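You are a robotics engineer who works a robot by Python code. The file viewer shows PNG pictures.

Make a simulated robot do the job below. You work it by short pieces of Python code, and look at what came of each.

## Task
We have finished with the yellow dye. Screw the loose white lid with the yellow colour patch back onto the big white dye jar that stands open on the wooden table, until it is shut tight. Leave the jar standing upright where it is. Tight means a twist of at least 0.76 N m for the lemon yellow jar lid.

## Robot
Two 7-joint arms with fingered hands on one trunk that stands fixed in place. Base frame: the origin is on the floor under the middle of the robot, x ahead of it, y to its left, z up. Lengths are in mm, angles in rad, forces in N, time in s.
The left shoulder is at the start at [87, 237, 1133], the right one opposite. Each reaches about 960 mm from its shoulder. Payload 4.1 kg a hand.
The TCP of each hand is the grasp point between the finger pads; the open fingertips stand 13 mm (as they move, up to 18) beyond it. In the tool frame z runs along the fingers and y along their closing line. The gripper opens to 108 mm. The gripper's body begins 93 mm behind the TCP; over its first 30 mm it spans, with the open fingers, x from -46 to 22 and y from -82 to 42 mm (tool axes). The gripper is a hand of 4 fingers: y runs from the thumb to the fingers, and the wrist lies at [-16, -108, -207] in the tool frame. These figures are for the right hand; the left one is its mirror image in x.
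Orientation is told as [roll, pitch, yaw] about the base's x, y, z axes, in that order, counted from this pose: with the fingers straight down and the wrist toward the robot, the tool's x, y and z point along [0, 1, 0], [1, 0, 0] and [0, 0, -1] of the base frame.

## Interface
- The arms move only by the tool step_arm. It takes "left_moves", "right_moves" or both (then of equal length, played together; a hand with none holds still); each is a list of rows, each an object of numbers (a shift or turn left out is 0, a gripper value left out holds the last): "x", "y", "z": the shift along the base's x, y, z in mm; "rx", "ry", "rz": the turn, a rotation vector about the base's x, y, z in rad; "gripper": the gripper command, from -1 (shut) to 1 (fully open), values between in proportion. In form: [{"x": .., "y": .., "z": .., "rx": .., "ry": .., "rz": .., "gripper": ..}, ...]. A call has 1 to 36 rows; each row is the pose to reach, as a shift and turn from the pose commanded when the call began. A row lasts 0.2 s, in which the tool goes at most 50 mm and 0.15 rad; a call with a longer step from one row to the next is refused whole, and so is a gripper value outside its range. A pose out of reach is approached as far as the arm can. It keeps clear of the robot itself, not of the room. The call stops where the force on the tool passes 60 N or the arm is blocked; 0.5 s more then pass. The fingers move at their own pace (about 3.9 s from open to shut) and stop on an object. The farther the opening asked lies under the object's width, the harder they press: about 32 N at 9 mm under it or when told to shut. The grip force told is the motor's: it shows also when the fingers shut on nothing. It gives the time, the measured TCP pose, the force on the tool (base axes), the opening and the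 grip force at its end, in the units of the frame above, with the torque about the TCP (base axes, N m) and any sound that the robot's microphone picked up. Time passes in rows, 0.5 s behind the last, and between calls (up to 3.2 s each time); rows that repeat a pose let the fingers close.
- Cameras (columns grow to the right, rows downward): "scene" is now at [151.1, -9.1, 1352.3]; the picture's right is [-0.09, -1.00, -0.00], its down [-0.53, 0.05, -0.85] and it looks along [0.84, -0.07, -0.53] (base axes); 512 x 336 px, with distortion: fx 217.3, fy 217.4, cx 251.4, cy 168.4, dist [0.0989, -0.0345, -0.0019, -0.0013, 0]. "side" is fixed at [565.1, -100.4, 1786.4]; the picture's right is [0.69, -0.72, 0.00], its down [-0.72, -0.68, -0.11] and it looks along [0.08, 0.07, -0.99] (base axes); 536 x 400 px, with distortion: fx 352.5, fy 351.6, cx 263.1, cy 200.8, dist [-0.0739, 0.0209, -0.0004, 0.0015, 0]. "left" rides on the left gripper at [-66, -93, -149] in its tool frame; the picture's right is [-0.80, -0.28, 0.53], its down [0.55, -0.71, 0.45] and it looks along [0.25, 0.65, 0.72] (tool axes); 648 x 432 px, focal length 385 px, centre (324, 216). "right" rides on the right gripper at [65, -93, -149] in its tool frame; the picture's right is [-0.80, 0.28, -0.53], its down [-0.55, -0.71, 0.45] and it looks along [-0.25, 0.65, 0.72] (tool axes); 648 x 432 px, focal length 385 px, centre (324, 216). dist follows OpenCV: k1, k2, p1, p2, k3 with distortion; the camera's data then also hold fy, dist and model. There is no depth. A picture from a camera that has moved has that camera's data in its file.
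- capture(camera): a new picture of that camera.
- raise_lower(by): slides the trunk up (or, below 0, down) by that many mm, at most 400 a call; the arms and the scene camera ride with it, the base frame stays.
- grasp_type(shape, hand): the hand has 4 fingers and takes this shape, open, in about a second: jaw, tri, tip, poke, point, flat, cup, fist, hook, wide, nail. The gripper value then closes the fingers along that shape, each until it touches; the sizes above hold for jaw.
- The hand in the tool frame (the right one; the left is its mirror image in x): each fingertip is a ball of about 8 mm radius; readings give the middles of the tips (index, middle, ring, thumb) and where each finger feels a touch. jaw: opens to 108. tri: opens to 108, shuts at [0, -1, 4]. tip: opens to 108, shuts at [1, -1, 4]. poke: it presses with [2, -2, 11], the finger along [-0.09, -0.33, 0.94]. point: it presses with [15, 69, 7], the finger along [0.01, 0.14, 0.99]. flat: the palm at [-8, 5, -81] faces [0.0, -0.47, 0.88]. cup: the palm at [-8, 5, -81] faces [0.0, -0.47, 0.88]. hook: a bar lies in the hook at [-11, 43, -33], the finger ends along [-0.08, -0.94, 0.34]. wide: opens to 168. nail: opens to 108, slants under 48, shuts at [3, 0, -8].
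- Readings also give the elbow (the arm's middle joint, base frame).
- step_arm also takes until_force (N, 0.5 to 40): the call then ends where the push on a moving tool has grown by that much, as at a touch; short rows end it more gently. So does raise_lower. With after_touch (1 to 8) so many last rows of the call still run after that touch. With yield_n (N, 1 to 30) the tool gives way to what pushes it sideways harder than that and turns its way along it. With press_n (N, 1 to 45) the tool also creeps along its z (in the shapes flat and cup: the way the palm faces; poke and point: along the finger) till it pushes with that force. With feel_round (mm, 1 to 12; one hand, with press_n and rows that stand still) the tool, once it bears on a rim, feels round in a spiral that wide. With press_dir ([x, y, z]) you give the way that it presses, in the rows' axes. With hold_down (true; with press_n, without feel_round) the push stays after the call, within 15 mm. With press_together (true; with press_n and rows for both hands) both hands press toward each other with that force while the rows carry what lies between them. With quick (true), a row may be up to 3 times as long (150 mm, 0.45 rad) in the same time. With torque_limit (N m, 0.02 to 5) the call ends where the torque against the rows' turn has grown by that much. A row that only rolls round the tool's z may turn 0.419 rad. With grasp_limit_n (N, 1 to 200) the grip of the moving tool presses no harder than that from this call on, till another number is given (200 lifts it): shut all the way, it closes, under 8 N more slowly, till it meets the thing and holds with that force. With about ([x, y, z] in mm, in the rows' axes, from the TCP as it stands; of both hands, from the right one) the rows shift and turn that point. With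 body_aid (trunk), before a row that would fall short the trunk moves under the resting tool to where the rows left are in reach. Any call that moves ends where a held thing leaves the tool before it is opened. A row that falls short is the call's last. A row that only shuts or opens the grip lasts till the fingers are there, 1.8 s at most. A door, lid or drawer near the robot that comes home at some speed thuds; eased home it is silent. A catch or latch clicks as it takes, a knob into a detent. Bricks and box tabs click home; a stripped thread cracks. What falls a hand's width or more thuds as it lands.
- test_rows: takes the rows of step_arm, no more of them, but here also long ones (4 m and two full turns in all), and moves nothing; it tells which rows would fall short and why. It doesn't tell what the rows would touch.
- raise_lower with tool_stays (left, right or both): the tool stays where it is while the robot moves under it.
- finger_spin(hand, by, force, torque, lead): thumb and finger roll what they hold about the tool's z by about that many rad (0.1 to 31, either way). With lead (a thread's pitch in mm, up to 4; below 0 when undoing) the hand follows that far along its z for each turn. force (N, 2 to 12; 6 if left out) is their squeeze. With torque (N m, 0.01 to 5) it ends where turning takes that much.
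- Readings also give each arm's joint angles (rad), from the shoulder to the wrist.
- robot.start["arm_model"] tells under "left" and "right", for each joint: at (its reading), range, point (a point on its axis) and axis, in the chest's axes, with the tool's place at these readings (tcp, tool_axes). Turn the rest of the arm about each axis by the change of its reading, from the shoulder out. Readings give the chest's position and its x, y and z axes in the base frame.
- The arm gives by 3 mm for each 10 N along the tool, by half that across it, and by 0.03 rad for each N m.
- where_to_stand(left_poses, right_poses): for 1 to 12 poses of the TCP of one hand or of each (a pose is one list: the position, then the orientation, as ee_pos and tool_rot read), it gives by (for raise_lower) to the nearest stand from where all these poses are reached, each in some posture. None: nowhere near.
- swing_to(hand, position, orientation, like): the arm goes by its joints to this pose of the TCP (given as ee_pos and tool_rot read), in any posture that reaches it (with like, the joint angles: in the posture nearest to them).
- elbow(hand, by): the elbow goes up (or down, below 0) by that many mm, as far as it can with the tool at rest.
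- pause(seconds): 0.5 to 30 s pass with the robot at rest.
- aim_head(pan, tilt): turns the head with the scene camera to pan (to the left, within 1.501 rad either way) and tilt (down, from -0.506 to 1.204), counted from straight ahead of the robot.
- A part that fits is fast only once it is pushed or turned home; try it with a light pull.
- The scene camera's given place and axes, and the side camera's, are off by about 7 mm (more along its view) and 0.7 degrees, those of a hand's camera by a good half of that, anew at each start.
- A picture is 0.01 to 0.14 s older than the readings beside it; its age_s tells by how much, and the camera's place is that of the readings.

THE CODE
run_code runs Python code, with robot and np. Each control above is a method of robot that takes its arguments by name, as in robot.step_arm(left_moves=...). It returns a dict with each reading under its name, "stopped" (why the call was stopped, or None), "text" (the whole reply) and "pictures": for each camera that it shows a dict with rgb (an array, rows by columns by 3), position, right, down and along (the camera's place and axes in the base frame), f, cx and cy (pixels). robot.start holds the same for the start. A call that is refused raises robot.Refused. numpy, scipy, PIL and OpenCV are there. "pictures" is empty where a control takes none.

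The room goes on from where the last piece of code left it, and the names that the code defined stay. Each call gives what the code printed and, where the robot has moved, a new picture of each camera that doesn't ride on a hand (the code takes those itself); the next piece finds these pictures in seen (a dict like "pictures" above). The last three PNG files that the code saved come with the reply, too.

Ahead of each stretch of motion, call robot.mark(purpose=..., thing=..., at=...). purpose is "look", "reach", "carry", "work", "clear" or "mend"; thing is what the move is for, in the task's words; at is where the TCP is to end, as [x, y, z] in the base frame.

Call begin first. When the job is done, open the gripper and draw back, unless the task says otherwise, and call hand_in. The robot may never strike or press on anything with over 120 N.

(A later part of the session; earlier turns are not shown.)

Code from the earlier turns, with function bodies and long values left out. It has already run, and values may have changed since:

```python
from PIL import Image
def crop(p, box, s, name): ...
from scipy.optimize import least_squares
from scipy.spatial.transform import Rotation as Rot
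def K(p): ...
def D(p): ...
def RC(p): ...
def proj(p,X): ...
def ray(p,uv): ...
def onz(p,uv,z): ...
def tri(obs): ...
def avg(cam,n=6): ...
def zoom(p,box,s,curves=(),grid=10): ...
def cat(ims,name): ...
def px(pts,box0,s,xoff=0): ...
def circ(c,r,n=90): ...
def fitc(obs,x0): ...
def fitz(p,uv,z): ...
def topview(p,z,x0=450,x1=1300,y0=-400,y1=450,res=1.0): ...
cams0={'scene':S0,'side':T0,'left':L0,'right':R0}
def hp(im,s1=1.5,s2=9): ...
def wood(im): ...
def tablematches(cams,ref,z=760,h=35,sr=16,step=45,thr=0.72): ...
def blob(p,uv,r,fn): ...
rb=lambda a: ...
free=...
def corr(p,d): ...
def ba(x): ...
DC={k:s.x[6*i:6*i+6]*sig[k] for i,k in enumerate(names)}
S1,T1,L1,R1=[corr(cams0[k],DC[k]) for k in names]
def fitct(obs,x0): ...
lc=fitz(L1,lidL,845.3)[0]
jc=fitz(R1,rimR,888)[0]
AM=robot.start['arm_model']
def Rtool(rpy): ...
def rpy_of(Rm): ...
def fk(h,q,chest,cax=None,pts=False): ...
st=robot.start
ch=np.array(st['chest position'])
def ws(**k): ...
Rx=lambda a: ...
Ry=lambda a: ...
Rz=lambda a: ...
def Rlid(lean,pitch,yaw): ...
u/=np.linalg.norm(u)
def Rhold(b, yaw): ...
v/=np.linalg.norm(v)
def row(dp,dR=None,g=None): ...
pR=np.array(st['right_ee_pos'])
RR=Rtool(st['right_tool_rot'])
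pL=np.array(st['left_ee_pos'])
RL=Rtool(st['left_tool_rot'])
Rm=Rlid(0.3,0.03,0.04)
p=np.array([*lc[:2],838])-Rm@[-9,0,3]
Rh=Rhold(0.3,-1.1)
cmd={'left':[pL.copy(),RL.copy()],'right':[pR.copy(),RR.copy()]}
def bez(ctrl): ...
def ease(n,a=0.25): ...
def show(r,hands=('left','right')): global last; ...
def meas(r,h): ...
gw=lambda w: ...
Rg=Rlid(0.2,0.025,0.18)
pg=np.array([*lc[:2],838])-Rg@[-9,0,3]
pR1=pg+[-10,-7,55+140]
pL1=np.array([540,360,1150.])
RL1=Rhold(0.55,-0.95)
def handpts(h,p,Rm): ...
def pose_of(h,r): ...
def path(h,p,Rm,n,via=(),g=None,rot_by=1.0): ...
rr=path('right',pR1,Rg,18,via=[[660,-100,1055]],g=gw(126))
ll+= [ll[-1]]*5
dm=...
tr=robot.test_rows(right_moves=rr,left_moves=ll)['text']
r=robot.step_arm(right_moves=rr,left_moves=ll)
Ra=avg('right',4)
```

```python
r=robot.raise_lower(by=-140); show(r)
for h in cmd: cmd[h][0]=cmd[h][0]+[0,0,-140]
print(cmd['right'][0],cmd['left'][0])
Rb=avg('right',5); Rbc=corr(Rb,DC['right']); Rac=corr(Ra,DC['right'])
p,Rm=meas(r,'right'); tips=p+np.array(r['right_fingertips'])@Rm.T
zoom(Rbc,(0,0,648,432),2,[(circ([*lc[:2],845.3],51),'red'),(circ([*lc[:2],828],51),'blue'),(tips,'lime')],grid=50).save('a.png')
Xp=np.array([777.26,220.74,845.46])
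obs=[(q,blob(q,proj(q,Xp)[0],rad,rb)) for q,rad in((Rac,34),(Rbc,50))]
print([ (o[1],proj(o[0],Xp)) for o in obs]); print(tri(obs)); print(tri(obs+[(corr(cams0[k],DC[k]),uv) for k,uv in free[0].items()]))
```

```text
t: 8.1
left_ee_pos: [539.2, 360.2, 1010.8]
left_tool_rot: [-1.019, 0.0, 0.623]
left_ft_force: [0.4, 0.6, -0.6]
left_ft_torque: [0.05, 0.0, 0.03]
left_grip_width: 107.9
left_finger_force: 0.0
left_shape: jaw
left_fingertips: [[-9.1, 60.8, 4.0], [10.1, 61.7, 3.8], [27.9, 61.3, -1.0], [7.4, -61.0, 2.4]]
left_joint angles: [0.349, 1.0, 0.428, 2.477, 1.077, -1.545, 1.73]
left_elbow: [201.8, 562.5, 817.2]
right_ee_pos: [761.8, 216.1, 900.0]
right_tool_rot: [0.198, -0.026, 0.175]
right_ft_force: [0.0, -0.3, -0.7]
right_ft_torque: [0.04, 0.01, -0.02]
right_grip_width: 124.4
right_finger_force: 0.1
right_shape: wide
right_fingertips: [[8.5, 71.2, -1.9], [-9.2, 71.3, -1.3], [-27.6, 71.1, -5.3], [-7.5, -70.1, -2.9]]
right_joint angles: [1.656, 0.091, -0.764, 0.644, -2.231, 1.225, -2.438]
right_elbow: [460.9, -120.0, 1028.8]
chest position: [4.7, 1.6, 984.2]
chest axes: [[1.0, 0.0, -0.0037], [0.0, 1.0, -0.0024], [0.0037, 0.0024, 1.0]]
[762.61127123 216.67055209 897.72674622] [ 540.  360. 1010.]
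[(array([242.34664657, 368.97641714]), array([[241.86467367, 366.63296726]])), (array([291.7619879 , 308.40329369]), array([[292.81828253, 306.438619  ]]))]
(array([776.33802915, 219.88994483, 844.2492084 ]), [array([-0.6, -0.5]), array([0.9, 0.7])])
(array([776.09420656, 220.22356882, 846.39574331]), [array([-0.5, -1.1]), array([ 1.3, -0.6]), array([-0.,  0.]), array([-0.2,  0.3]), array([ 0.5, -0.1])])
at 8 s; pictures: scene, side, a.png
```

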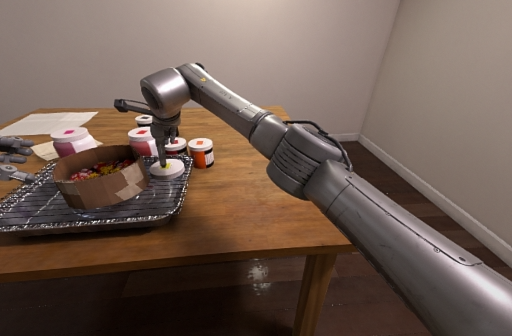

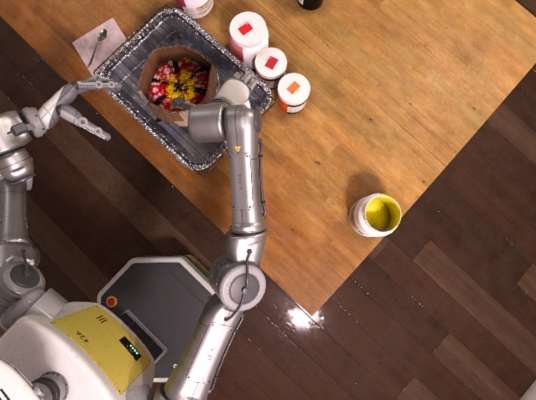

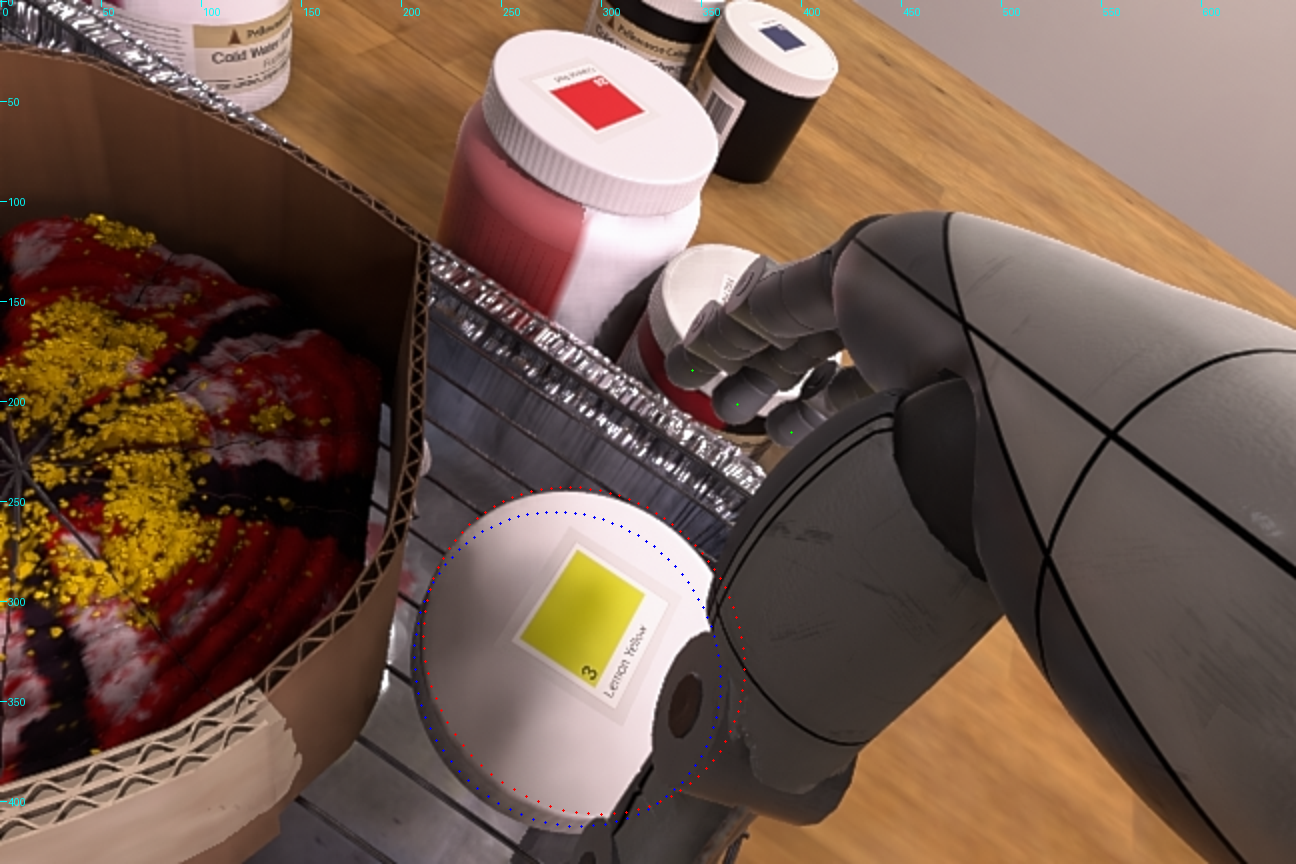

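```python
cmd['right']=meas(last,'right')
Rg=Rlid(0.19,0.02,0.18); pg=np.array([773.3,215.0,837.3])-Rg@[-8,0,3]
rr=path('right',pg,Rg,7,via=[pg+[0,0,35]],g=gw(120))
tr=robot.test_rows(right_moves=rr)['text']; print(tr); assert tr.startswith('every row')
r=robot.step_arm(right_moves=rr,until_force=6); show(r,['right']); cmd['right']=[pg,Rg]; print(pg)
Rc=corr(avg('right',4),DC['right'])
p,Rm=meas(r,'right'); tips=p+np.array(r['right_fingertips'])@Rm.T; print(tips)
zoom(Rc,(0,0,648,432),2,[(circ([773.3,215,844.7],51),'red'),(circ([773.3,215,827.5],51),'blue'),(tips,'lime')],grid=50).save('a.png')
```

```text
every row is in reach
right fingertips at the last pose, as now bent (base frame): [[841.0, 244.0, 846.0], [844.0, 225.0, 841.0], [848.0, 207.0, 842.0], [705.0, 201.0, 841.0]]
t: 11.0
right_ee_pos: [772.7, 222.0, 839.5]
right_tool_rot: [0.195, -0.021, 0.183]
right_ft_force: [0.9, 0.6, -0.4]
right_ft_torque: [0.02, 0.03, 0.01]
right_grip_width: 118.9
right_finger_force: 0.0
right_shape: wide
right_fingertips: [[9.4, 66.7, 1.0], [-10.1, 68.2, 1.5], [-27.5, 68.5, -3.1], [-8.5, -66.6, -1.1]]
right_joint angles: [1.599, 0.042, -0.796, 0.569, -2.243, 1.122, -2.466]
right_elbow: [457.9, -107.1, 1001.2]
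right joints allow a turn about the tool's z of: [0.349, -0.349]
chest position: [5.1, 1.7, 984.2]
chest axes: [[1.0, 0.0, -0.0042], [0.0, 1.0, -0.0025], [0.0042, 0.0025, 1.0]]
[771.90727989 222.15572927 841.75599252]
[[836.54098612 243.39059239 841.74076952]
 [841.56748952 224.96408818 837.50423721]
 [845.1074993  207.3526724  838.65156667]
 [708.79454395 201.47570691 837.53376489]]
at 11 s; pictures: scene, side, a.png
```

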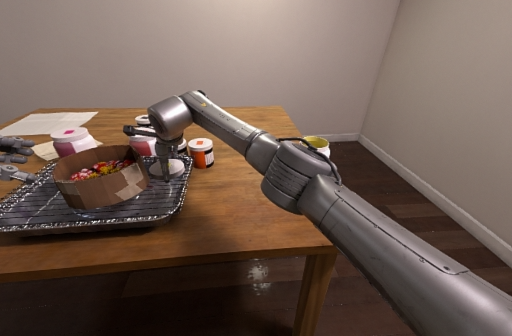

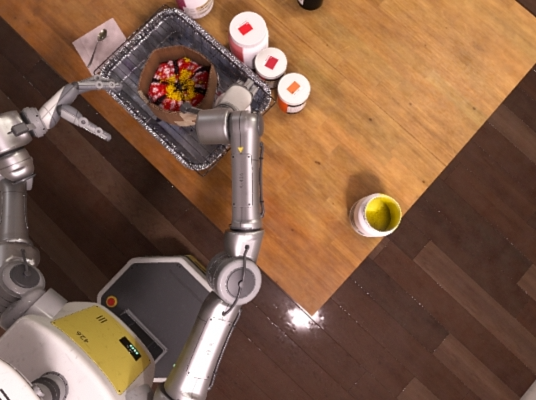

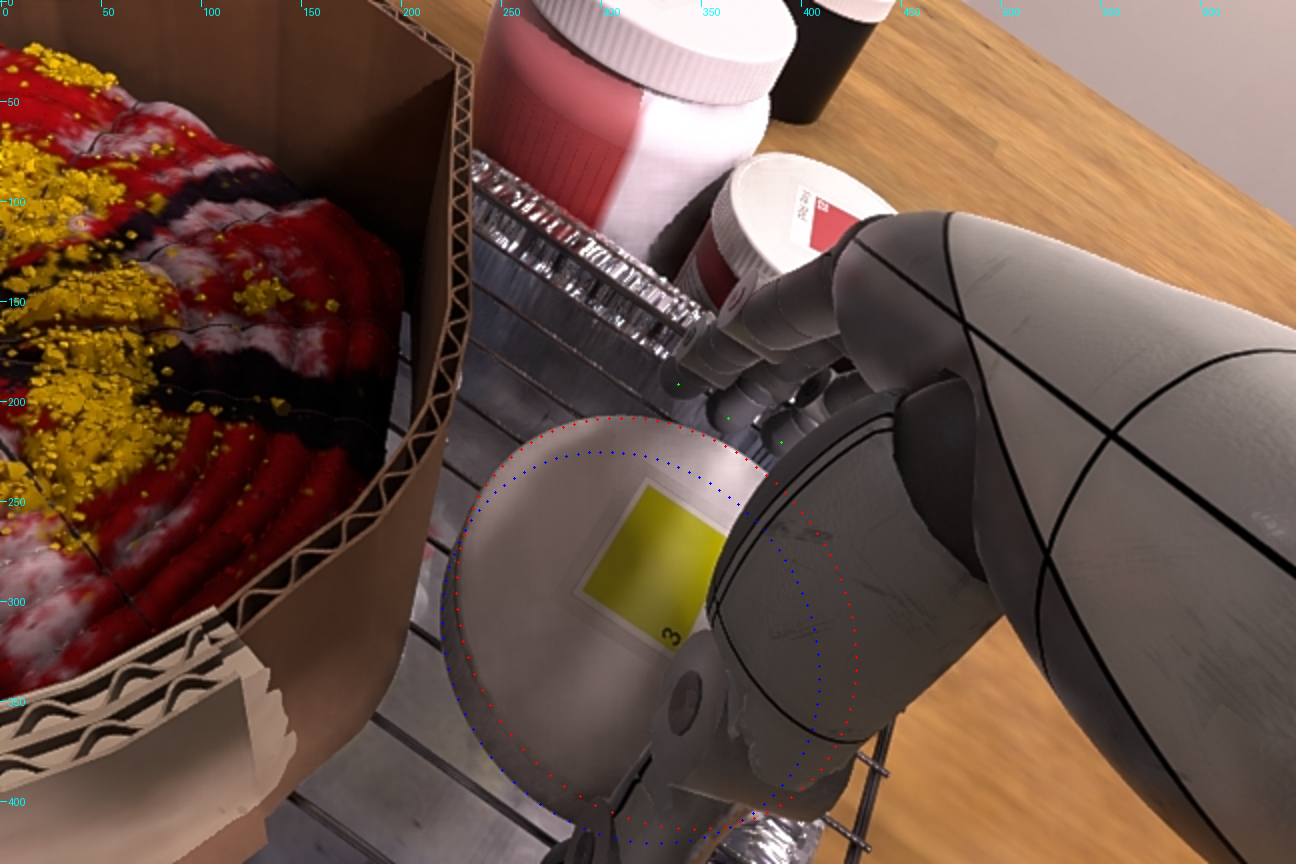

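```python
r=robot.step_arm(right_moves=[row([0,0,1.5],g=-1)]*6,grasp_limit_n=20); show(r,['right']); cmd['right'][0]=cmd['right'][0]+[0,0,1.5]
Rd=corr(avg('right',4),DC['right'])
p,Rm=meas(r,'right'); tips=p+np.array(r['right_fingertips'])@Rm.T; print(tips); grasp_pose=(p,Rm)
zoom(Rd,(0,0,648,432),2,[(circ([773.3,215,844.7],51),'red'),(circ([773.3,215,827.5],51),'blue'),(tips,'lime')],grid=50).save('a.png')
```

```text
t: 12.7
right_ee_pos: [773.1, 222.8, 842.8]
right_tool_rot: [0.193, -0.024, 0.184]
right_ft_force: [0.8, 0.4, 0.6]
right_mean force: [0.82, 0.24, 0.56]
right_ft_torque: [-0.07, 0.05, -0.01]
right_grip_width: 99.0
right_finger_force: 20.5
right_shape: wide
right_fingertips: [[9.7, 52.8, 4.7], [-10.0, 57.1, 4.3], [-27.6, 54.0, -0.1], [-6.2, -59.0, 2.8]]
right_touch: [[8.2, 49.1, 2.6], [-8.8, 52.4, 4.0], [-25.7, 49.1, 1.1], [-7.0, -50.6, -2.9]]
right_joint angles: [1.602, 0.044, -0.796, 0.571, -2.243, 1.126, -2.464]
right_elbow: [453.6, -106.4, 1001.8]
right joints allow a turn about the tool's z of: [0.349, -0.349]
chest position: [5.0, 1.7, 984.2]
chest axes: [[1.0, 0.0, -0.004], [0.0, 1.0, -0.0024], [0.004, 0.0024, 1.0]]
[[823.15197142 242.71524075 841.31563405]
 [831.00954914 224.43333023 838.0338327 ]
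 [831.25529804 206.05082841 838.90172331]
 [716.2205818  206.57136335 837.44807159]]
at 13 s; pictures: scene, side, a.png
```

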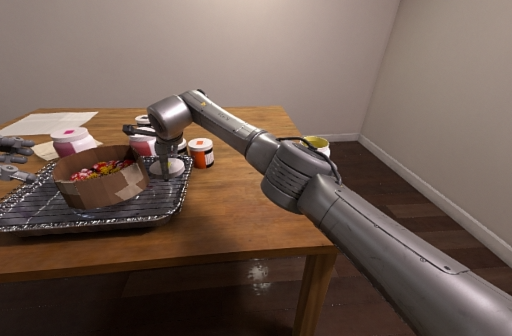

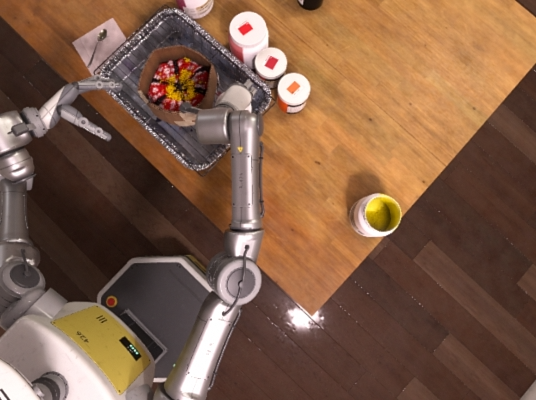

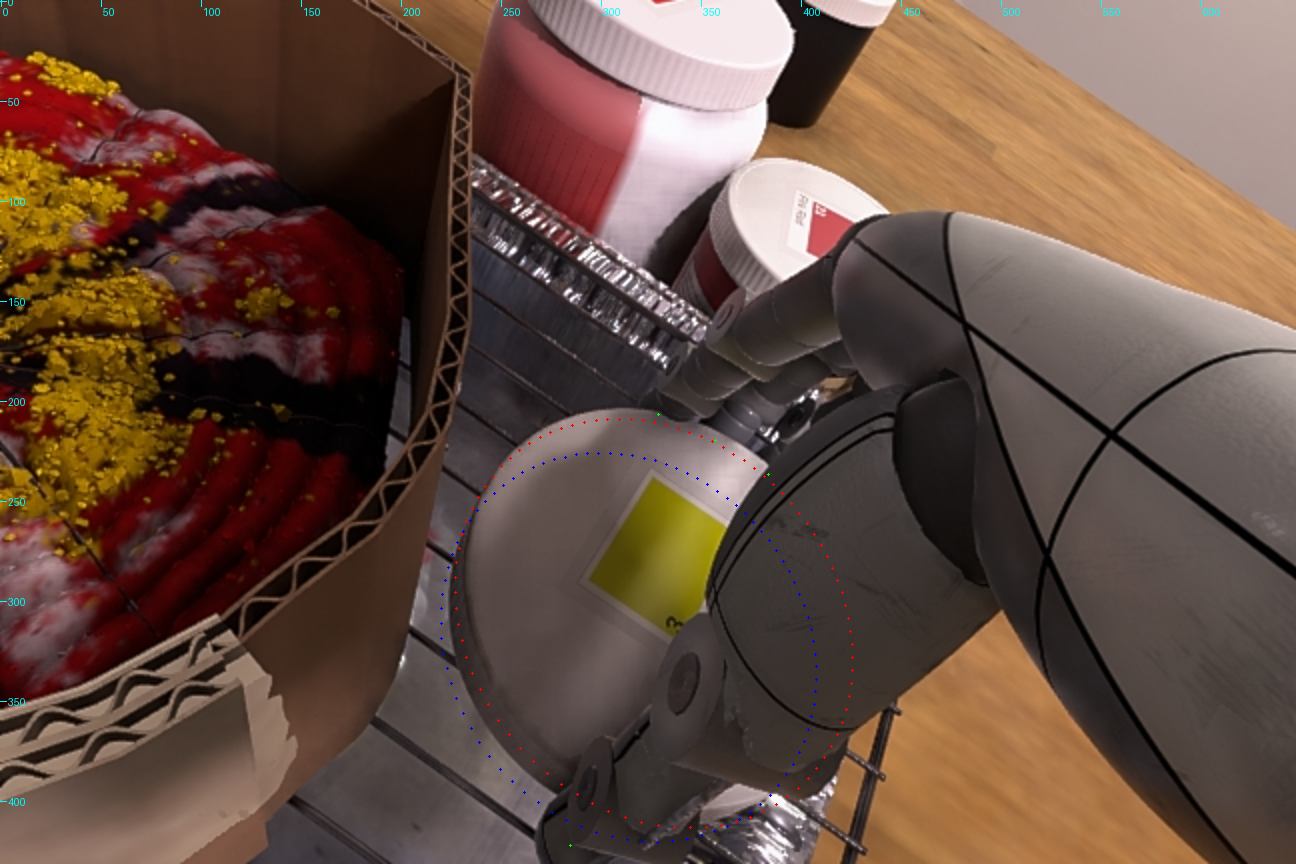

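```python
def ikpath(h,q,poses,chest,cax):
    q=np.array(q,float); rg=np.array(AM[h]['range']); out=[]
    for pt,Rt in poses:
        for it in range(8):
            p,Rm=fk(h,q,chest,cax); e=np.r_[(pt-p)/300,Rot.from_matrix(Rt@Rm.T).as_rotvec()]
            if np.linalg.norm(e)<1e-3:break
            J=np.zeros((6,7))
            for i in range(7):
                q2=q.copy();q2[i]+=1e-4;p2,R2=fk(h,q2,chest,cax);J[:,i]=np.r_[(p2-p)/300,Rot.from_matrix(R2@Rm.T).as_rotvec()]/1e-4
            q=np.clip(q+J.T@np.linalg.solve(J@J.T+1e-3*np.eye(6),e),rg[:,0],rg[:,1])
        out.append(q.copy())
    return out
def armpts(h,q,r):
    p,Rm,pp=fk(h,q,np.array(r['chest position']),r['chest axes'],pts=True)
    m=AM[h]; a5=np.array(m['axis'][4]); d=np.array(m['point'][5])-m['point'][4]
    q2=np.array(q,float);q2[4]+=np.pi; pp2=fk(h,q2,np.array(r['chest position']),r['chest axes'],pts=True)[2]
    fe=(pp[5]+pp2[5])/2
    return dict(elbow=pp[3],j5=pp[4],fore_end=fe,wrist=pp[5],tcp=p)
fm=lambda d:{k:np.round(v).astype(int).tolist() for k,v in d.items()}
print(fm(armpts('left',last['left_joint angles'],last)))
J=np.array([824.5,-277.8])
for b,yw in[(0.3,-1.1),(0.42,-1.1),(0.42,-1.25),(0.42,-0.98)]:
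    Rh=Rhold(b,yw); ph=np.array([*J,818]); pre=ph-110*Rh[:,2]
    ll=path('left',ph,Rh,20,via=[[660,60,1000]])
    qs=ikpath('left',last['left_joint angles'],[pose_of('left',a) for a in ll],np.array(last['chest position']),last['chest axes'])
    print(b,yw)
    for i in(8,12,15,19): print('  ',np.round(qs[i],2),fm(armpts('left',qs[i],last)))
cl=np.array([-8,0,3.])
def lidpose(yaw,z,lean=0.193,pitch=0.024):
    Rm=Rlid(lean,pitch,yaw); return np.array([*J,z])-Rm@cl,Rm
def rowto(h,p,Rm,g=None): return row(p-cmd[h][0],Rm@cmd[h][1].T,g)
for y0 in(0.4,0.55,0.7):
    rows=[row([-20,-30,60]),rowto('right',*lidpose(y0,945)),rowto('right',*lidpose(y0,890))]+[rowto('right',*lidpose(y,888)) for y in(0,-.4,-.8,-1.2,-1.4,-1.6,-1.8)]
    print(y0,robot.test_rows(right_moves=rows)['text'].split('\n')[0])
```

```text
{'elbow': [203, 562, 814], 'j5': [255, 522, 902], 'fore_end': [315, 395, 1078], 'wrist': [340, 447, 1107], 'tcp': [536, 360, 1013]}
0.3 -1.1
   [ 0.81  0.58 -0.52  2.26  0.3  -1.48  2.07] {'elbow': [376, 395, 790], 'j5': [417, 312, 852], 'fore_end': [438, 141, 995], 'wrist': [467, 180, 1038], 'tcp': [661, 72, 963]}
   [ 0.91  0.25 -0.75  1.77  0.01 -1.18  2.17] {'elbow': [404, 263, 775], 'j5': [459, 174, 810], 'fore_end': [517, -13, 920], 'wrist': [546, 23, 966], 'tcp': [738, -97, 904]}
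   [ 1.01  0.   -0.8   1.23 -0.17 -0.84  2.32] {'elbow': [406, 161, 790], 'j5': [476, 76, 795], 'fore_end': [576, -117, 851], 'wrist': [604, -87, 902], 'tcp': [794, -214, 851]}
   [ 1.13 -0.17 -0.79  0.76 -0.34 -0.56  2.52] {'elbow': [399, 88, 823], 'j5': [479, 15, 802], 'fore_end': [612, -166, 806], 'wrist': [636, -146, 864], 'tcp': [824, -278, 818]}
0.42 -1.1
   [ 0.85  0.6  -0.54  2.26  0.34 -1.52  2.07] {'elbow': [383, 399, 805], 'j5': [422, 315, 865], 'fore_end': [439, 139, 1004], 'wrist': [470, 177, 1047], 'tcp': [661, 72, 963]}
   [ 0.97  0.28 -0.78  1.77  0.08 -1.26  2.15] {'elbow': [417, 268, 796], 'j5': [469, 177, 831], 'fore_end': [518, -15, 935], 'wrist': [549, 18, 982], 'tcp': [738, -97, 904]}
   [ 1.08  0.04 -0.86  1.25 -0.04 -0.95  2.26] {'elbow': [421, 166, 813], 'j5': [487, 78, 819], 'fore_end': [576, -121, 873], 'wrist': [607, -93, 923], 'tcp': [794, -214, 851]}
   [ 1.2  -0.14 -0.88  0.8  -0.12 -0.69  2.38] {'elbow': [412, 92, 843], 'j5': [489, 16, 826], 'fore_end': [610, -173, 833], 'wrist': [639, -153, 888], 'tcp': [824, -278, 818]}
0.42 -1.25
   [ 0.83  0.61 -0.5   2.25  0.41 -1.47  2.01] {'elbow': [379, 403, 802], 'j5': [421, 322, 864], 'fore_end': [444, 150, 1007], 'wrist': [477, 189, 1048], 'tcp': [661, 72, 963]}
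   [ 0.95  0.29 -0.72  1.77  0.18 -1.18  2.03] {'elbow': [414, 275, 792], 'j5': [469, 187, 829], 'fore_end': [527, 1, 941], 'wrist': [562, 37, 982], 'tcp': [738, -97, 904]}
   [ 1.06  0.05 -0.8   1.26  0.09 -0.84  2.07] {'elbow': [420, 175, 809], 'j5': [490, 90, 818], 'fore_end': [589, -102, 880], 'wrist': [625, -69, 923], 'tcp': [794, -214, 851]}
   [ 1.18 -0.12 -0.81  0.82  0.05 -0.56  2.12] {'elbow': [415, 102, 840], 'j5': [495, 27, 826], 'fore_end': [623, -156, 843], 'wrist': [660, -126, 888], 'tcp': [824, -278, 818]}
0.42 -0.98
   [ 0.87  0.6  -0.58  2.26  0.29 -1.57  2.12] {'elbow': [387, 396, 808], 'j5': [424, 309, 867], 'fore_end': [435, 130, 1001], 'wrist': [464, 166, 1047], 'tcp': [661, 72, 963]}
   [ 0.99  0.27 -0.82  1.76  0.02 -1.33  2.24] {'elbow': [421, 262, 801], 'j5': [469, 168, 833], 'fore_end': [512, -30, 932], 'wrist': [540, 1, 982], 'tcp': [738, -97, 904]}
   [ 1.11  0.02 -0.91  1.22 -0.11 -1.04  2.39] {'elbow': [422, 157, 820], 'j5': [486, 67, 822], 'fore_end': [568, -137, 869], 'wrist': [595, -114, 923], 'tcp': [794, -214, 851]}
   [ 1.23 -0.16 -0.95  0.76 -0.18 -0.8   2.55] {'elbow': [410, 81, 851], 'j5': [486, 3, 831], 'fore_end': [600, -190, 829], 'wrist': [626, -176, 888], 'tcp': [824, -278, 818]}
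0.4 right hand would fall short: row 2, 3, 4 (row 2: joint 7 at its end (1 is at the shoulder); short by 129.0 mm and 0.07 rad; another posture of the arm reaches the last pose; with body_aid the robot looks for a place from which the rows are in reach)
0.55 right hand would fall short: row 2, 3, 4 (row 2: joint 7 at its end (1 is at the shoulder); short by 182.0 mm and 0.14 rad; another posture of the arm reaches the last pose; with body_aid the robot looks for a place from which the rows are in reach)
0.7 right hand would fall short: row 2, 3, 4 (row 2: joint 7 at its end (1 is at the shoulder); short by 219.0 mm and 0.244 rad; another posture of the arm reaches the last pose; with body_aid the robot looks for a place from which the rows are in reach)
at 13 s; pictures: scene, side
```

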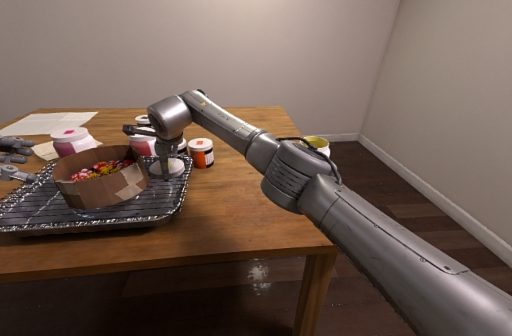

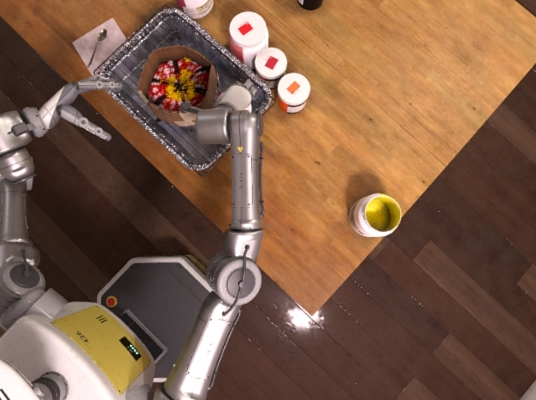

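```python
for y0 in(-0.1,0,0.1,0.2,0.3):
    rows=[row([-20,-30,60]),rowto('right',*lidpose(y0,945)),rowto('right',*lidpose(y0,890))]+[rowto('right',*lidpose(y,888)) for y in(-.2,-.4,-.8,-1.2,-1.4,-1.6,-1.8)]
    print(y0,robot.test_rows(right_moves=rows)['text'].split('\n')[0])
chp=np.array(last['chest position']);cax=last['chest axes']
def ikz(h,q0,p,Rm,ez):
    rg=np.array(AM[h]['range'])
    def f(q):
        a,Rr,pp=fk(h,q,chp,cax,pts=True); return np.r_[a-p,300*Rot.from_matrix(Rm@Rr.T).as_rotvec(),0.2*(pp[3][2]-ez)]
    s=least_squares(f,np.clip(q0,rg[:,0]+.01,rg[:,1]-.01),bounds=(rg[:,0],rg[:,1])); return s.x,np.linalg.norm(s.fun[:6])
for b,yw in[(0.35,-1.25),(0.45,-1.1),(0.45,-1.25),(0.45,-1.4)]:
    Rh=Rhold(b,yw); ph=np.array([*J,822]); q=np.array([1.18,-.12,-.81,.82,.05,-.56,2.12]); print(b,yw)
    for ez in(830,860,890,920,950,980):
        q,e=ikz('left',q,ph,Rh,ez); print('  ',round(e,1),np.round(q,2),fm(armpts('left',q,last)))
```

```text
-0.1 every row is in reach
0 every row is in reach
0.1 every row is in reach
0.2 right hand would fall short: row 2, 3 (row 2: joint 7 at its end (1 is at the shoulder); short by 42.0 mm and 0.0 rad; another posture of the arm reaches the last pose; with body_aid the robot looks for a place from which the rows are in reach)
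0.3 right hand would fall short: row 2, 3, 4 (row 2: joint 7 at its end (1 is at the shoulder); short by 88.0 mm and 0.035 rad; another posture of the arm reaches the last pose; with body_aid the robot looks for a place from which the rows are in reach)
0.35 -1.25
   0.0 [ 1.15 -0.13 -0.76  0.81 -0.04 -0.5   2.16] {'elbow': [408, 99, 830], 'j5': [490, 26, 815], 'fore_end': [624, -153, 832], 'wrist': [659, -122, 878], 'tcp': [825, -278, 822]}
   0.0 [ 1.25 -0.01 -1.1   0.82  0.   -0.47  2.54] {'elbow': [433, 129, 860], 'j5': [513, 56, 838], 'fore_end': [632, -134, 820], 'wrist': [659, -122, 878], 'tcp': [824, -278, 822]}
   0.0 [ 1.34  0.05 -1.35  0.83  0.01 -0.45  2.83] {'elbow': [448, 142, 890], 'j5': [527, 70, 862], 'fore_end': [640, -118, 815], 'wrist': [659, -122, 878], 'tcp': [825, -278, 822]}
   0.7 [ 1.4   0.08 -1.5   0.83  0.   -0.43  3.  ] {'elbow': [454, 145, 910], 'j5': [534, 75, 879], 'fore_end': [647, -108, 816], 'wrist': [659, -122, 879], 'tcp': [825, -278, 822]}
   2.6 [ 1.41  0.08 -1.51  0.84  0.02 -0.43  3.  ] {'elbow': [455, 145, 914], 'j5': [535, 75, 883], 'fore_end': [647, -108, 818], 'wrist': [659, -122, 881], 'tcp': [825, -278, 823]}
   4.6 [ 1.42  0.09 -1.52  0.84  0.04 -0.43  3.  ] {'elbow': [456, 146, 917], 'j5': [535, 76, 886], 'fore_end': [647, -108, 821], 'wrist': [659, -123, 883], 'tcp': [825, -278, 824]}
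0.45 -1.1
   0.0 [ 1.14 -0.31 -0.44  0.75 -0.3  -0.68  2.03] {'elbow': [380, 47, 830], 'j5': [461, -27, 819], 'fore_end': [607, -193, 856], 'wrist': [640, -155, 897], 'tcp': [825, -278, 822]}
   0.0 [ 1.25 -0.09 -1.01  0.82 -0.01 -0.72  2.44] {'elbow': [424, 102, 860], 'j5': [499, 24, 843], 'fore_end': [611, -171, 842], 'wrist': [640, -155, 897], 'tcp': [824, -278, 822]}
   0.0 [ 1.34 -0.01 -1.26  0.86  0.11 -0.71  2.64] {'elbow': [441, 119, 890], 'j5': [515, 40, 867], 'fore_end': [615, -159, 838], 'wrist': [640, -155, 897], 'tcp': [825, -278, 822]}
   0.0 [ 1.44  0.04 -1.47  0.88  0.2  -0.69  2.83] {'elbow': [451, 126, 920], 'j5': [524, 48, 892], 'fore_end': [619, -148, 836], 'wrist': [640, -155, 897], 'tcp': [825, -278, 822]}
   0.0 [ 1.53  0.06 -1.67  0.9   0.27 -0.66  3.  ] {'elbow': [457, 126, 950], 'j5': [530, 50, 917], 'fore_end': [623, -137, 837], 'wrist': [640, -155, 897], 'tcp': [825, -278, 822]}
   1.9 [ 1.54  0.07 -1.68  0.91  0.29 -0.66  3.  ] {'elbow': [458, 126, 954], 'j5': [530, 50, 920], 'fore_end': [624, -137, 839], 'wrist': [641, -155, 900], 'tcp': [825, -278, 823]}
0.45 -1.25
   0.0 [ 1.14 -0.3  -0.36  0.78 -0.07 -0.62  1.7 ] {'elbow': [384, 53, 831], 'j5': [468, -18, 824], 'fore_end': [622, -174, 873], 'wrist': [661, -128, 897], 'tcp': [824, -278, 822]}
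   1.5 [ 1.15 -0.4  -0.09  0.75 -0.17 -0.61  1.51] {'elbow': [369, 26, 838], 'j5': [455, -43, 832], 'fore_end': [625, -181, 885], 'wrist': [662, -129, 898], 'tcp': [826, -278, 822]}
   3.5 [ 1.16 -0.4  -0.08  0.73 -0.16 -0.6   1.51] {'elbow': [370, 25, 841], 'j5': [457, -43, 834], 'fore_end': [626, -181, 885], 'wrist': [664, -130, 899], 'tcp': [827, -279, 823]}
   5.5 [ 1.18 -0.4  -0.07  0.71 -0.16 -0.6   1.51] {'elbow': [372, 24, 845], 'j5': [458, -44, 837], 'fore_end': [628, -182, 886], 'wrist': [666, -131, 900], 'tcp': [829, -280, 823]}
   7.7 [ 1.19 -0.4  -0.06  0.69 -0.16 -0.59  1.51] {'elbow': [373, 23, 849], 'j5': [460, -45, 840], 'fore_end': [630, -183, 887], 'wrist': [668, -132, 900], 'tcp': [831, -281, 823]}
   10.0 [ 1.21 -0.4  -0.05  0.67 -0.16 -0.58  1.51] {'elbow': [375, 22, 853], 'j5': [461, -46, 843], 'fore_end': [632, -184, 888], 'wrist': [670, -133, 901], 'tcp': [833, -282, 823]}
0.45 -1.4
   0.7 [ 1.16 -0.26 -0.33  0.79  0.25 -0.6   1.39] {'elbow': [396, 65, 840], 'j5': [483, -3, 837], 'fore_end': [641, -153, 891], 'wrist': [684, -105, 897], 'tcp': [824, -277, 822]}
   0.6 [ 1.2  -0.4   0.08  0.74  0.11 -0.63  1.1 ] {'elbow': [377, 26, 852], 'j5': [467, -38, 850], 'fore_end': [648, -157, 909], 'wrist': [686, -106, 898], 'tcp': [825, -278, 822]}
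   2.8 [ 1.22 -0.4   0.1   0.72  0.11 -0.63  1.09] {'elbow': [379, 25, 857], 'j5': [469, -38, 853], 'fore_end': [650, -158, 911], 'wrist': [688, -107, 898], 'tcp': [827, -279, 822]}
   5.2 [ 1.24 -0.4   0.12  0.69  0.11 -0.62  1.08] {'elbow': [380, 23, 862], 'j5': [471, -39, 857], 'fore_end': [653, -159, 912], 'wrist': [690, -107, 899], 'tcp': [829, -280, 823]}
   8.0 [ 1.26 -0.4   0.15  0.66  0.12 -0.61  1.06] {'elbow': [382, 22, 868], 'j5': [473, -41, 862], 'fore_end': [656, -160, 914], 'wrist': [693, -108, 900], 'tcp': [831, -281, 823]}
   11.3 [ 1.29 -0.4   0.19  0.62  0.12 -0.6   1.04] {'elbow': [385, 20, 877], 'j5': [475, -42, 868], 'fore_end': [660, -161, 916], 'wrist': [697, -109, 901], 'tcp': [834, -282, 823]}
at 13 s; pictures: scene, side
```

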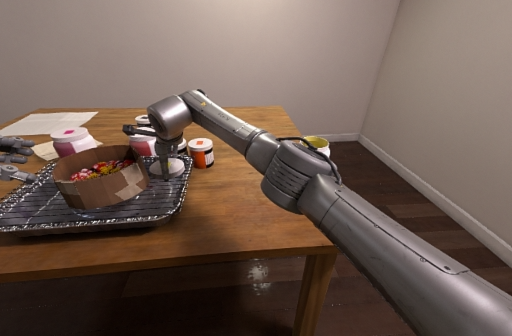

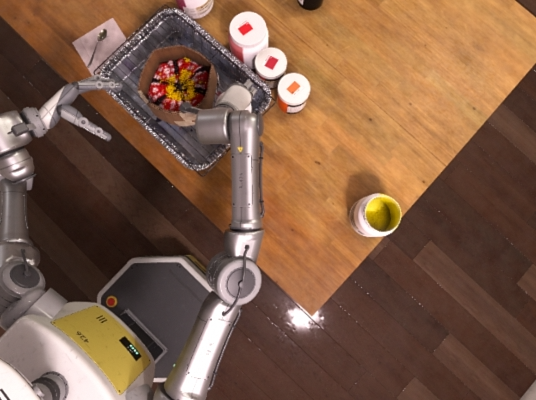

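```python
sv={h:[a.copy() for a in cmd[h]] for h in cmd}
cmd['left']=[pL,RL];cmd['right']=[pR,RR]
print(np.round(ikpath('left',st['left_joint angles'],[pose_of('left',a) for a in path('left',pL1,RL1,13)],ch,None)[-1],2),last['left_joint angles'])
print(np.round(ikpath('right',st['right_joint angles'],[pose_of('right',a) for a in path('right',pR1,Rlid(0.2,0.025,0.18),18,via=[[660,-100,1055]])],ch,None)[-1],2),[1.662, 0.099, -0.801, 0.648, -2.197, 1.215, -2.428])
cmd=sv
boxes={'table':([500,-352,700],[1700,1500,760]),'tray':([565,140,760],[900,560,830]),'collar':([620,252,828],[810,480,912])}
def dbox(p,b): return np.linalg.norm(np.maximum(0,np.maximum(np.array(b[0])-p,p-np.array(b[1]))))
def clear(q):
    a=armpts('left',q,last); sp=[(a['elbow'],75),(a['wrist'],55),(a['fore_end'],50)]+[(a['j5']*(1-t)+a['fore_end']*t,48-10*t) for t in np.linspace(0,1,8)]
    p,Rm=fk('left',q,chp,cax); sp+=[(p+Rm@np.array(x),rr_) for x,rr_ in[([28,92,-20],10),([9,-92,-16],10),([35,20,-90],18)]]
    return {k:int(min(dbox(c,b)-r_ for c,r_ in sp)) for k,b in boxes.items()}
Rh=Rhold(0.43,-1.33); ph=np.array([*J,809])
ll=path('left',ph,Rh,24,via=[[590,0,1010],[770,-170,930]])
qs=ikpath('left',last['left_joint angles'],[pose_of('left',a) for a in ll],chp,cax)
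for i in range(3,24,2): print(np.round(qs[i],2),fm(armpts('left',qs[i],last)),clear(qs[i]))
```

```text
[ 0.39  0.92  0.44  2.47  1.06 -1.62  1.68] [0.349, 1.0, 0.426, 2.477, 1.075, -1.545, 1.73]
[ 1.66  0.07 -0.76  0.61 -2.23  1.21 -2.46] [1.662, 0.099, -0.801, 0.648, -2.197, 1.215, -2.428]
[ 0.45  0.98  0.24  2.51  0.97 -1.55  1.84] {'elbow': [235, 551, 819], 'j5': [284, 498, 903], 'fore_end': [329, 353, 1068], 'wrist': [358, 400, 1102], 'tcp': [551, 307, 1009]} {'table': 196, 'tray': 154, 'collar': 73}
[ 0.6   0.93 -0.    2.51  0.84 -1.58  1.96] {'elbow': [282, 527, 826], 'j5': [325, 461, 904], 'fore_end': [352, 301, 1059], 'wrist': [383, 343, 1097], 'tcp': [574, 246, 1004]} {'table': 152, 'tray': 147, 'collar': 65}
[ 0.75  0.82 -0.27  2.51  0.66 -1.6   2.05] {'elbow': [339, 479, 828], 'j5': [369, 402, 900], 'fore_end': [367, 231, 1045], 'wrist': [400, 267, 1088], 'tcp': [586, 157, 1000]} {'table': 99, 'tray': 144, 'collar': 66}
[ 0.86  0.67 -0.48  2.39  0.5  -1.58  2.08] {'elbow': [381, 423, 824], 'j5': [408, 339, 890], 'fore_end': [399, 165, 1031], 'wrist': [433, 198, 1075], 'tcp': [615, 79, 989]} {'table': 60, 'tray': 109, 'collar': 104}
[ 0.93  0.54 -0.61  2.22  0.38 -1.49  2.08] {'elbow': [406, 367, 818], 'j5': [437, 279, 877], 'fore_end': [437, 100, 1012], 'wrist': [472, 133, 1056], 'tcp': [649, 5, 972]} {'table': 35, 'tray': 83, 'collar': 134}
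[ 0.98  0.41 -0.71  2.01  0.3  -1.35  2.07] {'elbow': [421, 315, 815], 'j5': [460, 224, 864], 'fore_end': [479, 38, 988], 'wrist': [516, 70, 1032], 'tcp': [688, -66, 950]} {'table': 21, 'tray': 62, 'collar': 114}
[ 1.03  0.29 -0.77  1.75  0.24 -1.16  2.06] {'elbow': [429, 264, 816], 'j5': [479, 173, 852], 'fore_end': [525, -20, 957], 'wrist': [563, 12, 1000], 'tcp': [729, -132, 921]} {'table': 15, 'tray': 40, 'collar': 113}
[ 1.08  0.16 -0.82  1.44  0.21 -0.94  2.04] {'elbow': [432, 211, 821], 'j5': [495, 123, 841], 'fore_end': [572, -73, 918], 'wrist': [610, -42, 960], 'tcp': [771, -194, 884]} {'table': 16, 'tray': 25, 'collar': 117}
[ 1.14  0.04 -0.85  1.13  0.2  -0.71  2.03] {'elbow': [429, 161, 831], 'j5': [503, 79, 833], 'fore_end': [608, -115, 878], 'wrist': [648, -83, 919], 'tcp': [804, -242, 846]} {'table': 25, 'tray': 39, 'collar': 136}
[ 1.18 -0.05 -0.86  0.9   0.2  -0.55  2.02] {'elbow': [424, 124, 842], 'j5': [503, 49, 831], 'fore_end': [627, -138, 850], 'wrist': [667, -107, 891], 'tcp': [820, -269, 819]} {'table': 22, 'tray': 62, 'collar': 158}
[ 1.2  -0.08 -0.86  0.8   0.21 -0.49  2.02] {'elbow': [421, 110, 847], 'j5': [503, 38, 831], 'fore_end': [632, -145, 840], 'wrist': [673, -114, 881], 'tcp': [824, -278, 809]} {'table': 21, 'tray': 71, 'collar': 169}
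at 13 s; pictures: none, as the robot has not moved
```

```python
def ring(c,ax,r,n=40):
    ax=ax/np.linalg.norm(ax); a=np.cross(ax,[0.3,0.2,0.9]);a/=np.linalg.norm(a);b=np.cross(ax,a);t=np.linspace(0,2*np.pi,n,endpoint=False)
    return c+r*(np.outer(np.cos(t),a)+np.outer(np.sin(t),b))
def armcurves(h,r):
    a=armpts(h,r[h+'_joint angles'],r); a6=a['fore_end']-a['wrist'];a6/=np.linalg.norm(a6); a5=a['fore_end']-a['j5']
    return [(ring(a['wrist'],a6,45),'red'),(ring(a['wrist']+105*a6,a6,35),'lime'),(ring(a['j5'],a5,45),'cyan'),(np.array(list(a.values())),'yellow'),(np.array([a['wrist']+k*a6 for k in range(-60,141,20)]),'magenta')]
cat([zoom(T1,(0,60,220,230),4,armcurves('left',st),grid=0),zoom(corr(seen['side'],DC['side']),(0,60,160,320),4,armcurves('left',last),grid=0)],'a.png')
zoom(S1,(0,80,180,250),5,armcurves('left',st),grid=0).save('b.png')
```

```text
at 13 s; pictures: a.png, b.png
```

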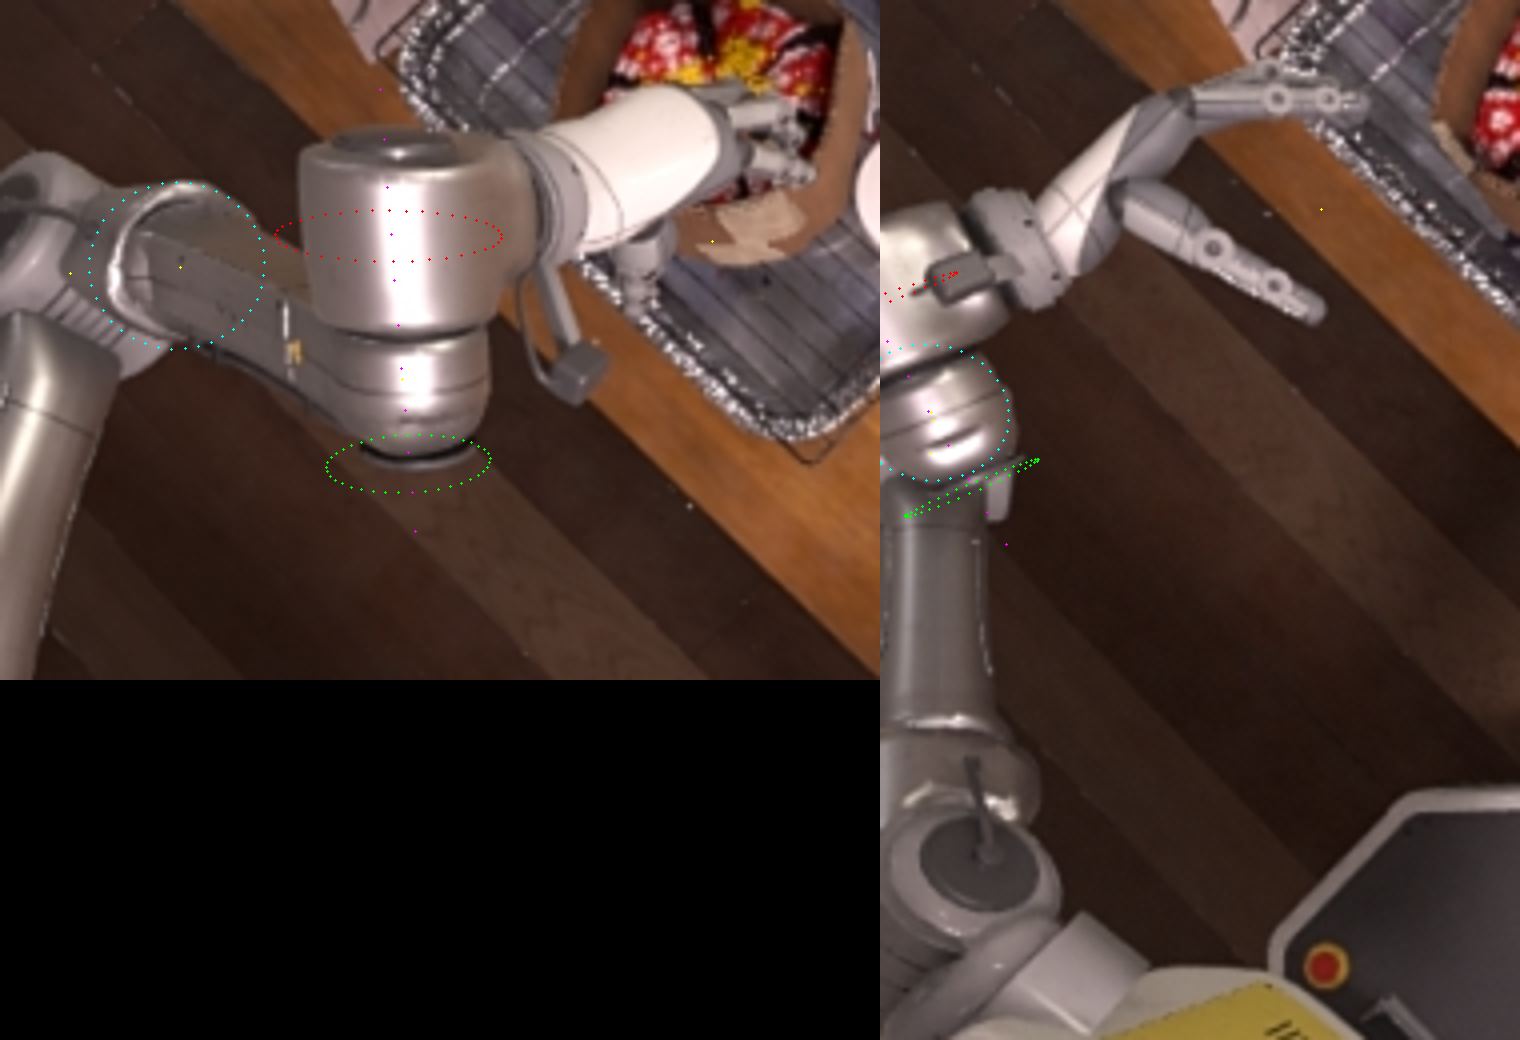

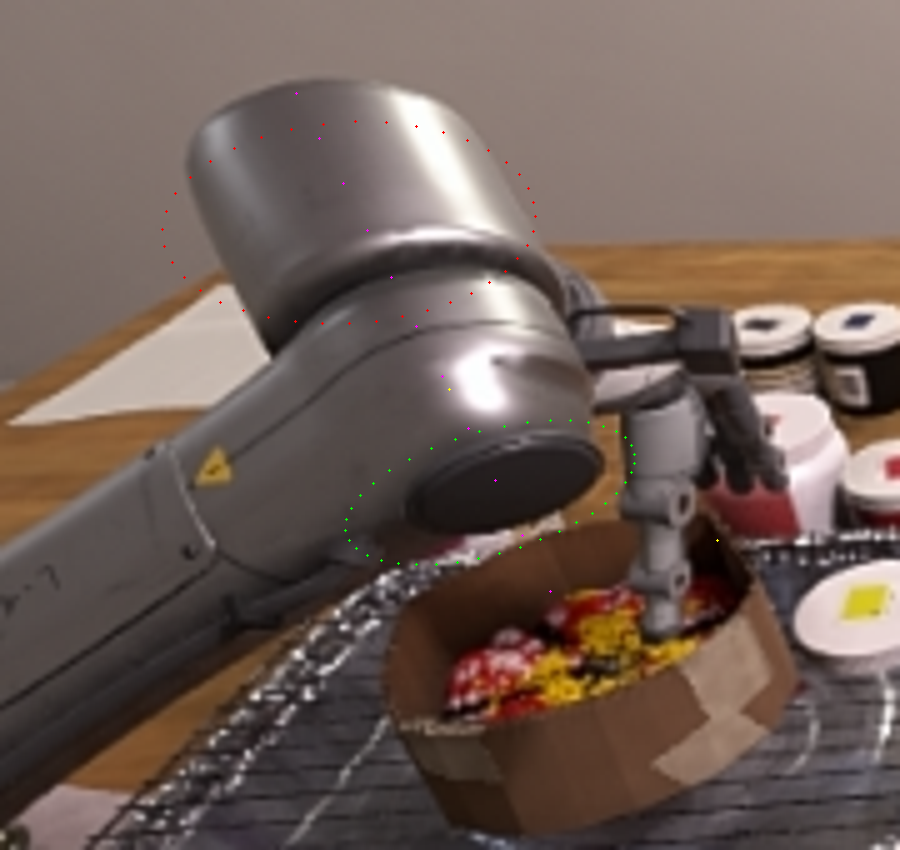

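```python
pR2,RR2=lidpose(0.05,945)
off=cmd['right'][0]-meas(last,'right')[0]; print('cmd-meas',off)
n=26
rr=path('right',pR2,RR2,21,via=[cmd['right'][0]+[-8,-8,75],[765,170,950],[790,-50,955]]); rr+=[rr[-1]]*(n-len(rr))
pL2=np.array([768,-182,886.]); RL2=Rhold(0.45,-1.27)
ll=[row([0,0,0],np.eye(3))]*7+path('left',pL2,RL2,n-7,via=[[580,60,1010],[700,-90,945]])
dm=[int(np.linalg.norm(handpts('right',*pose_of('right',a))[:,None]-handpts('left',*pose_of('left',b))[None],axis=2).min()) for a,b in zip(rr,ll)]
qs=ikpath('left',last['left_joint angles'],[pose_of('left',a) for a in ll],chp,cax)
cl_=[min(clear(q).values()) for q in qs]
tr=robot.test_rows(right_moves=rr,left_moves=ll)['text']; print(dm,cl_,tr)
assert min(dm)>70 and min(cl_)>8 and tr.startswith('every row')
robot.mark(purpose='carry',thing='white lid with the yellow colour patch',at=[float(a) for a in pR2])
r=robot.grasp_type(shape='wide',hand='left')
r=robot.step_arm(right_moves=rr,left_moves=ll); show(r)
cmd['right']=[pR2,RR2];cmd['left']=[pL2,RL2]; print(pR2,pL2,clear(r['left_joint angles']),fm(armpts('left',r['left_joint angles'],r)))
Re=corr(avg('right',5),DC['right']); Le=corr(avg('left',5),DC['left'])
jar=[(circ([*J,888],47),'red'),(circ([*J,856],55),'green'),(circ([*J,764],55),'green')]
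zoom(Re,(0,0,648,432),2,jar,grid=50).save('a.png'); zoom(Le,(0,0,648,432),2,jar,grid=50).save('b.png')
```

```text
cmd-meas [-1.19272011 -0.64427073  0.45599252]
[193, 193, 196, 207, 231, 263, 293, 316, 332, 342, 345, 341, 334, 328, 321, 314, 305, 291, 274, 244, 209, 177, 154, 141, 134, 132] [77, 77, 77, 77, 77, 77, 77, 77, 76, 75, 69, 65, 62, 62, 77, 63, 48, 36, 27, 21, 17, 14, 14, 14, 14, 15] left hand would fall short: row 16, 17, 18, 19, 20, 21, 22, 23, 24, 25, 26 (row 16: joint 1, 7 at its end (1 is at the shoulder); short by 44.0 mm and 0.035 rad; the last pose is in reach with the trunk moved by 50.0 mm; with body_aid the robot looks for a place from which the rows are in reach)
left fingertips at the last pose, as now bent (base frame): [[827.0, -170.0, 893.0], [826.0, -162.0, 876.0], [822.0, -151.0, 861.0], [708.0, -198.0, 879.0]]
right fingertips at the last pose, as now bent (base frame): [[878.0, -258.0, 947.0], [882.0, -276.0, 944.0], [880.0, -294.0, 945.0], [767.0, -280.0, 943.0]]
Traceback (most recent call last):
  File "code19", line 12, in <module>
    assert min(dm)>70 and min(cl_)>8 and tr.startswith('every row')
           ^^^^^^^^^^^^^^^^^^^^^^^^^^^^^^^^^^^^^^^^^^^^^^^^^^^^^^^^
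AssertionError
at 13 s; pictures: scene, side
```

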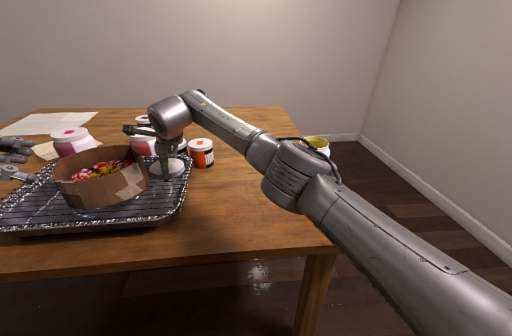

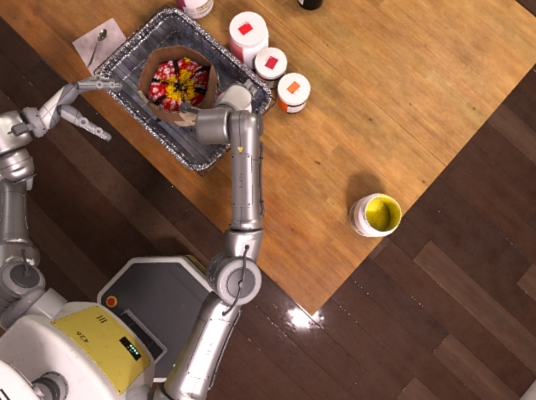

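```python
for via in([[640,120,1010],[715,-70,950]],[[660,100,1000]],[[620,200,1015],[690,-60,960]],[]):
    ll=path('left',pL2,RL2,19,via=via)
    qs=ikpath('left',last['left_joint angles'],[pose_of('left',a) for a in ll],chp,cax)
    print(via,round(max(q[3] for q in qs),2),[min(clear(q).values()) for q in qs])
    print('  ',robot.test_rows(right_moves=rr+[rr[-1]],left_moves=[row([0,0,0],np.eye(3))]*7+ll+[rowto('left',ph,Rh)])['text'].split('\n')[0])
```

```text
[[640, 120, 1010], [715, -70, 950]] 2.48 [77, 75, 74, 72, 70, 66, 61, 67, 63, 48, 36, 27, 20, 16, 13, 13, 13, 14, 14]
   every row is in reach
[[660, 100, 1000]] 2.48 [77, 75, 72, 69, 66, 60, 54, 58, 65, 50, 38, 28, 21, 16, 14, 13, 13, 13, 14]
   every row is in reach
[[620, 200, 1015], [690, -60, 960]] 2.47 [77, 76, 74, 73, 70, 65, 60, 65, 64, 49, 37, 27, 20, 16, 13, 13, 13, 14, 14]
   every row is in reach
[] 2.49 [76, 72, 66, 59, 50, 41, 32, 38, 54, 59, 46, 35, 27, 20, 15, 14, 13, 14, 14]
   every row is in reach
at 13 s; pictures: scene, side
```

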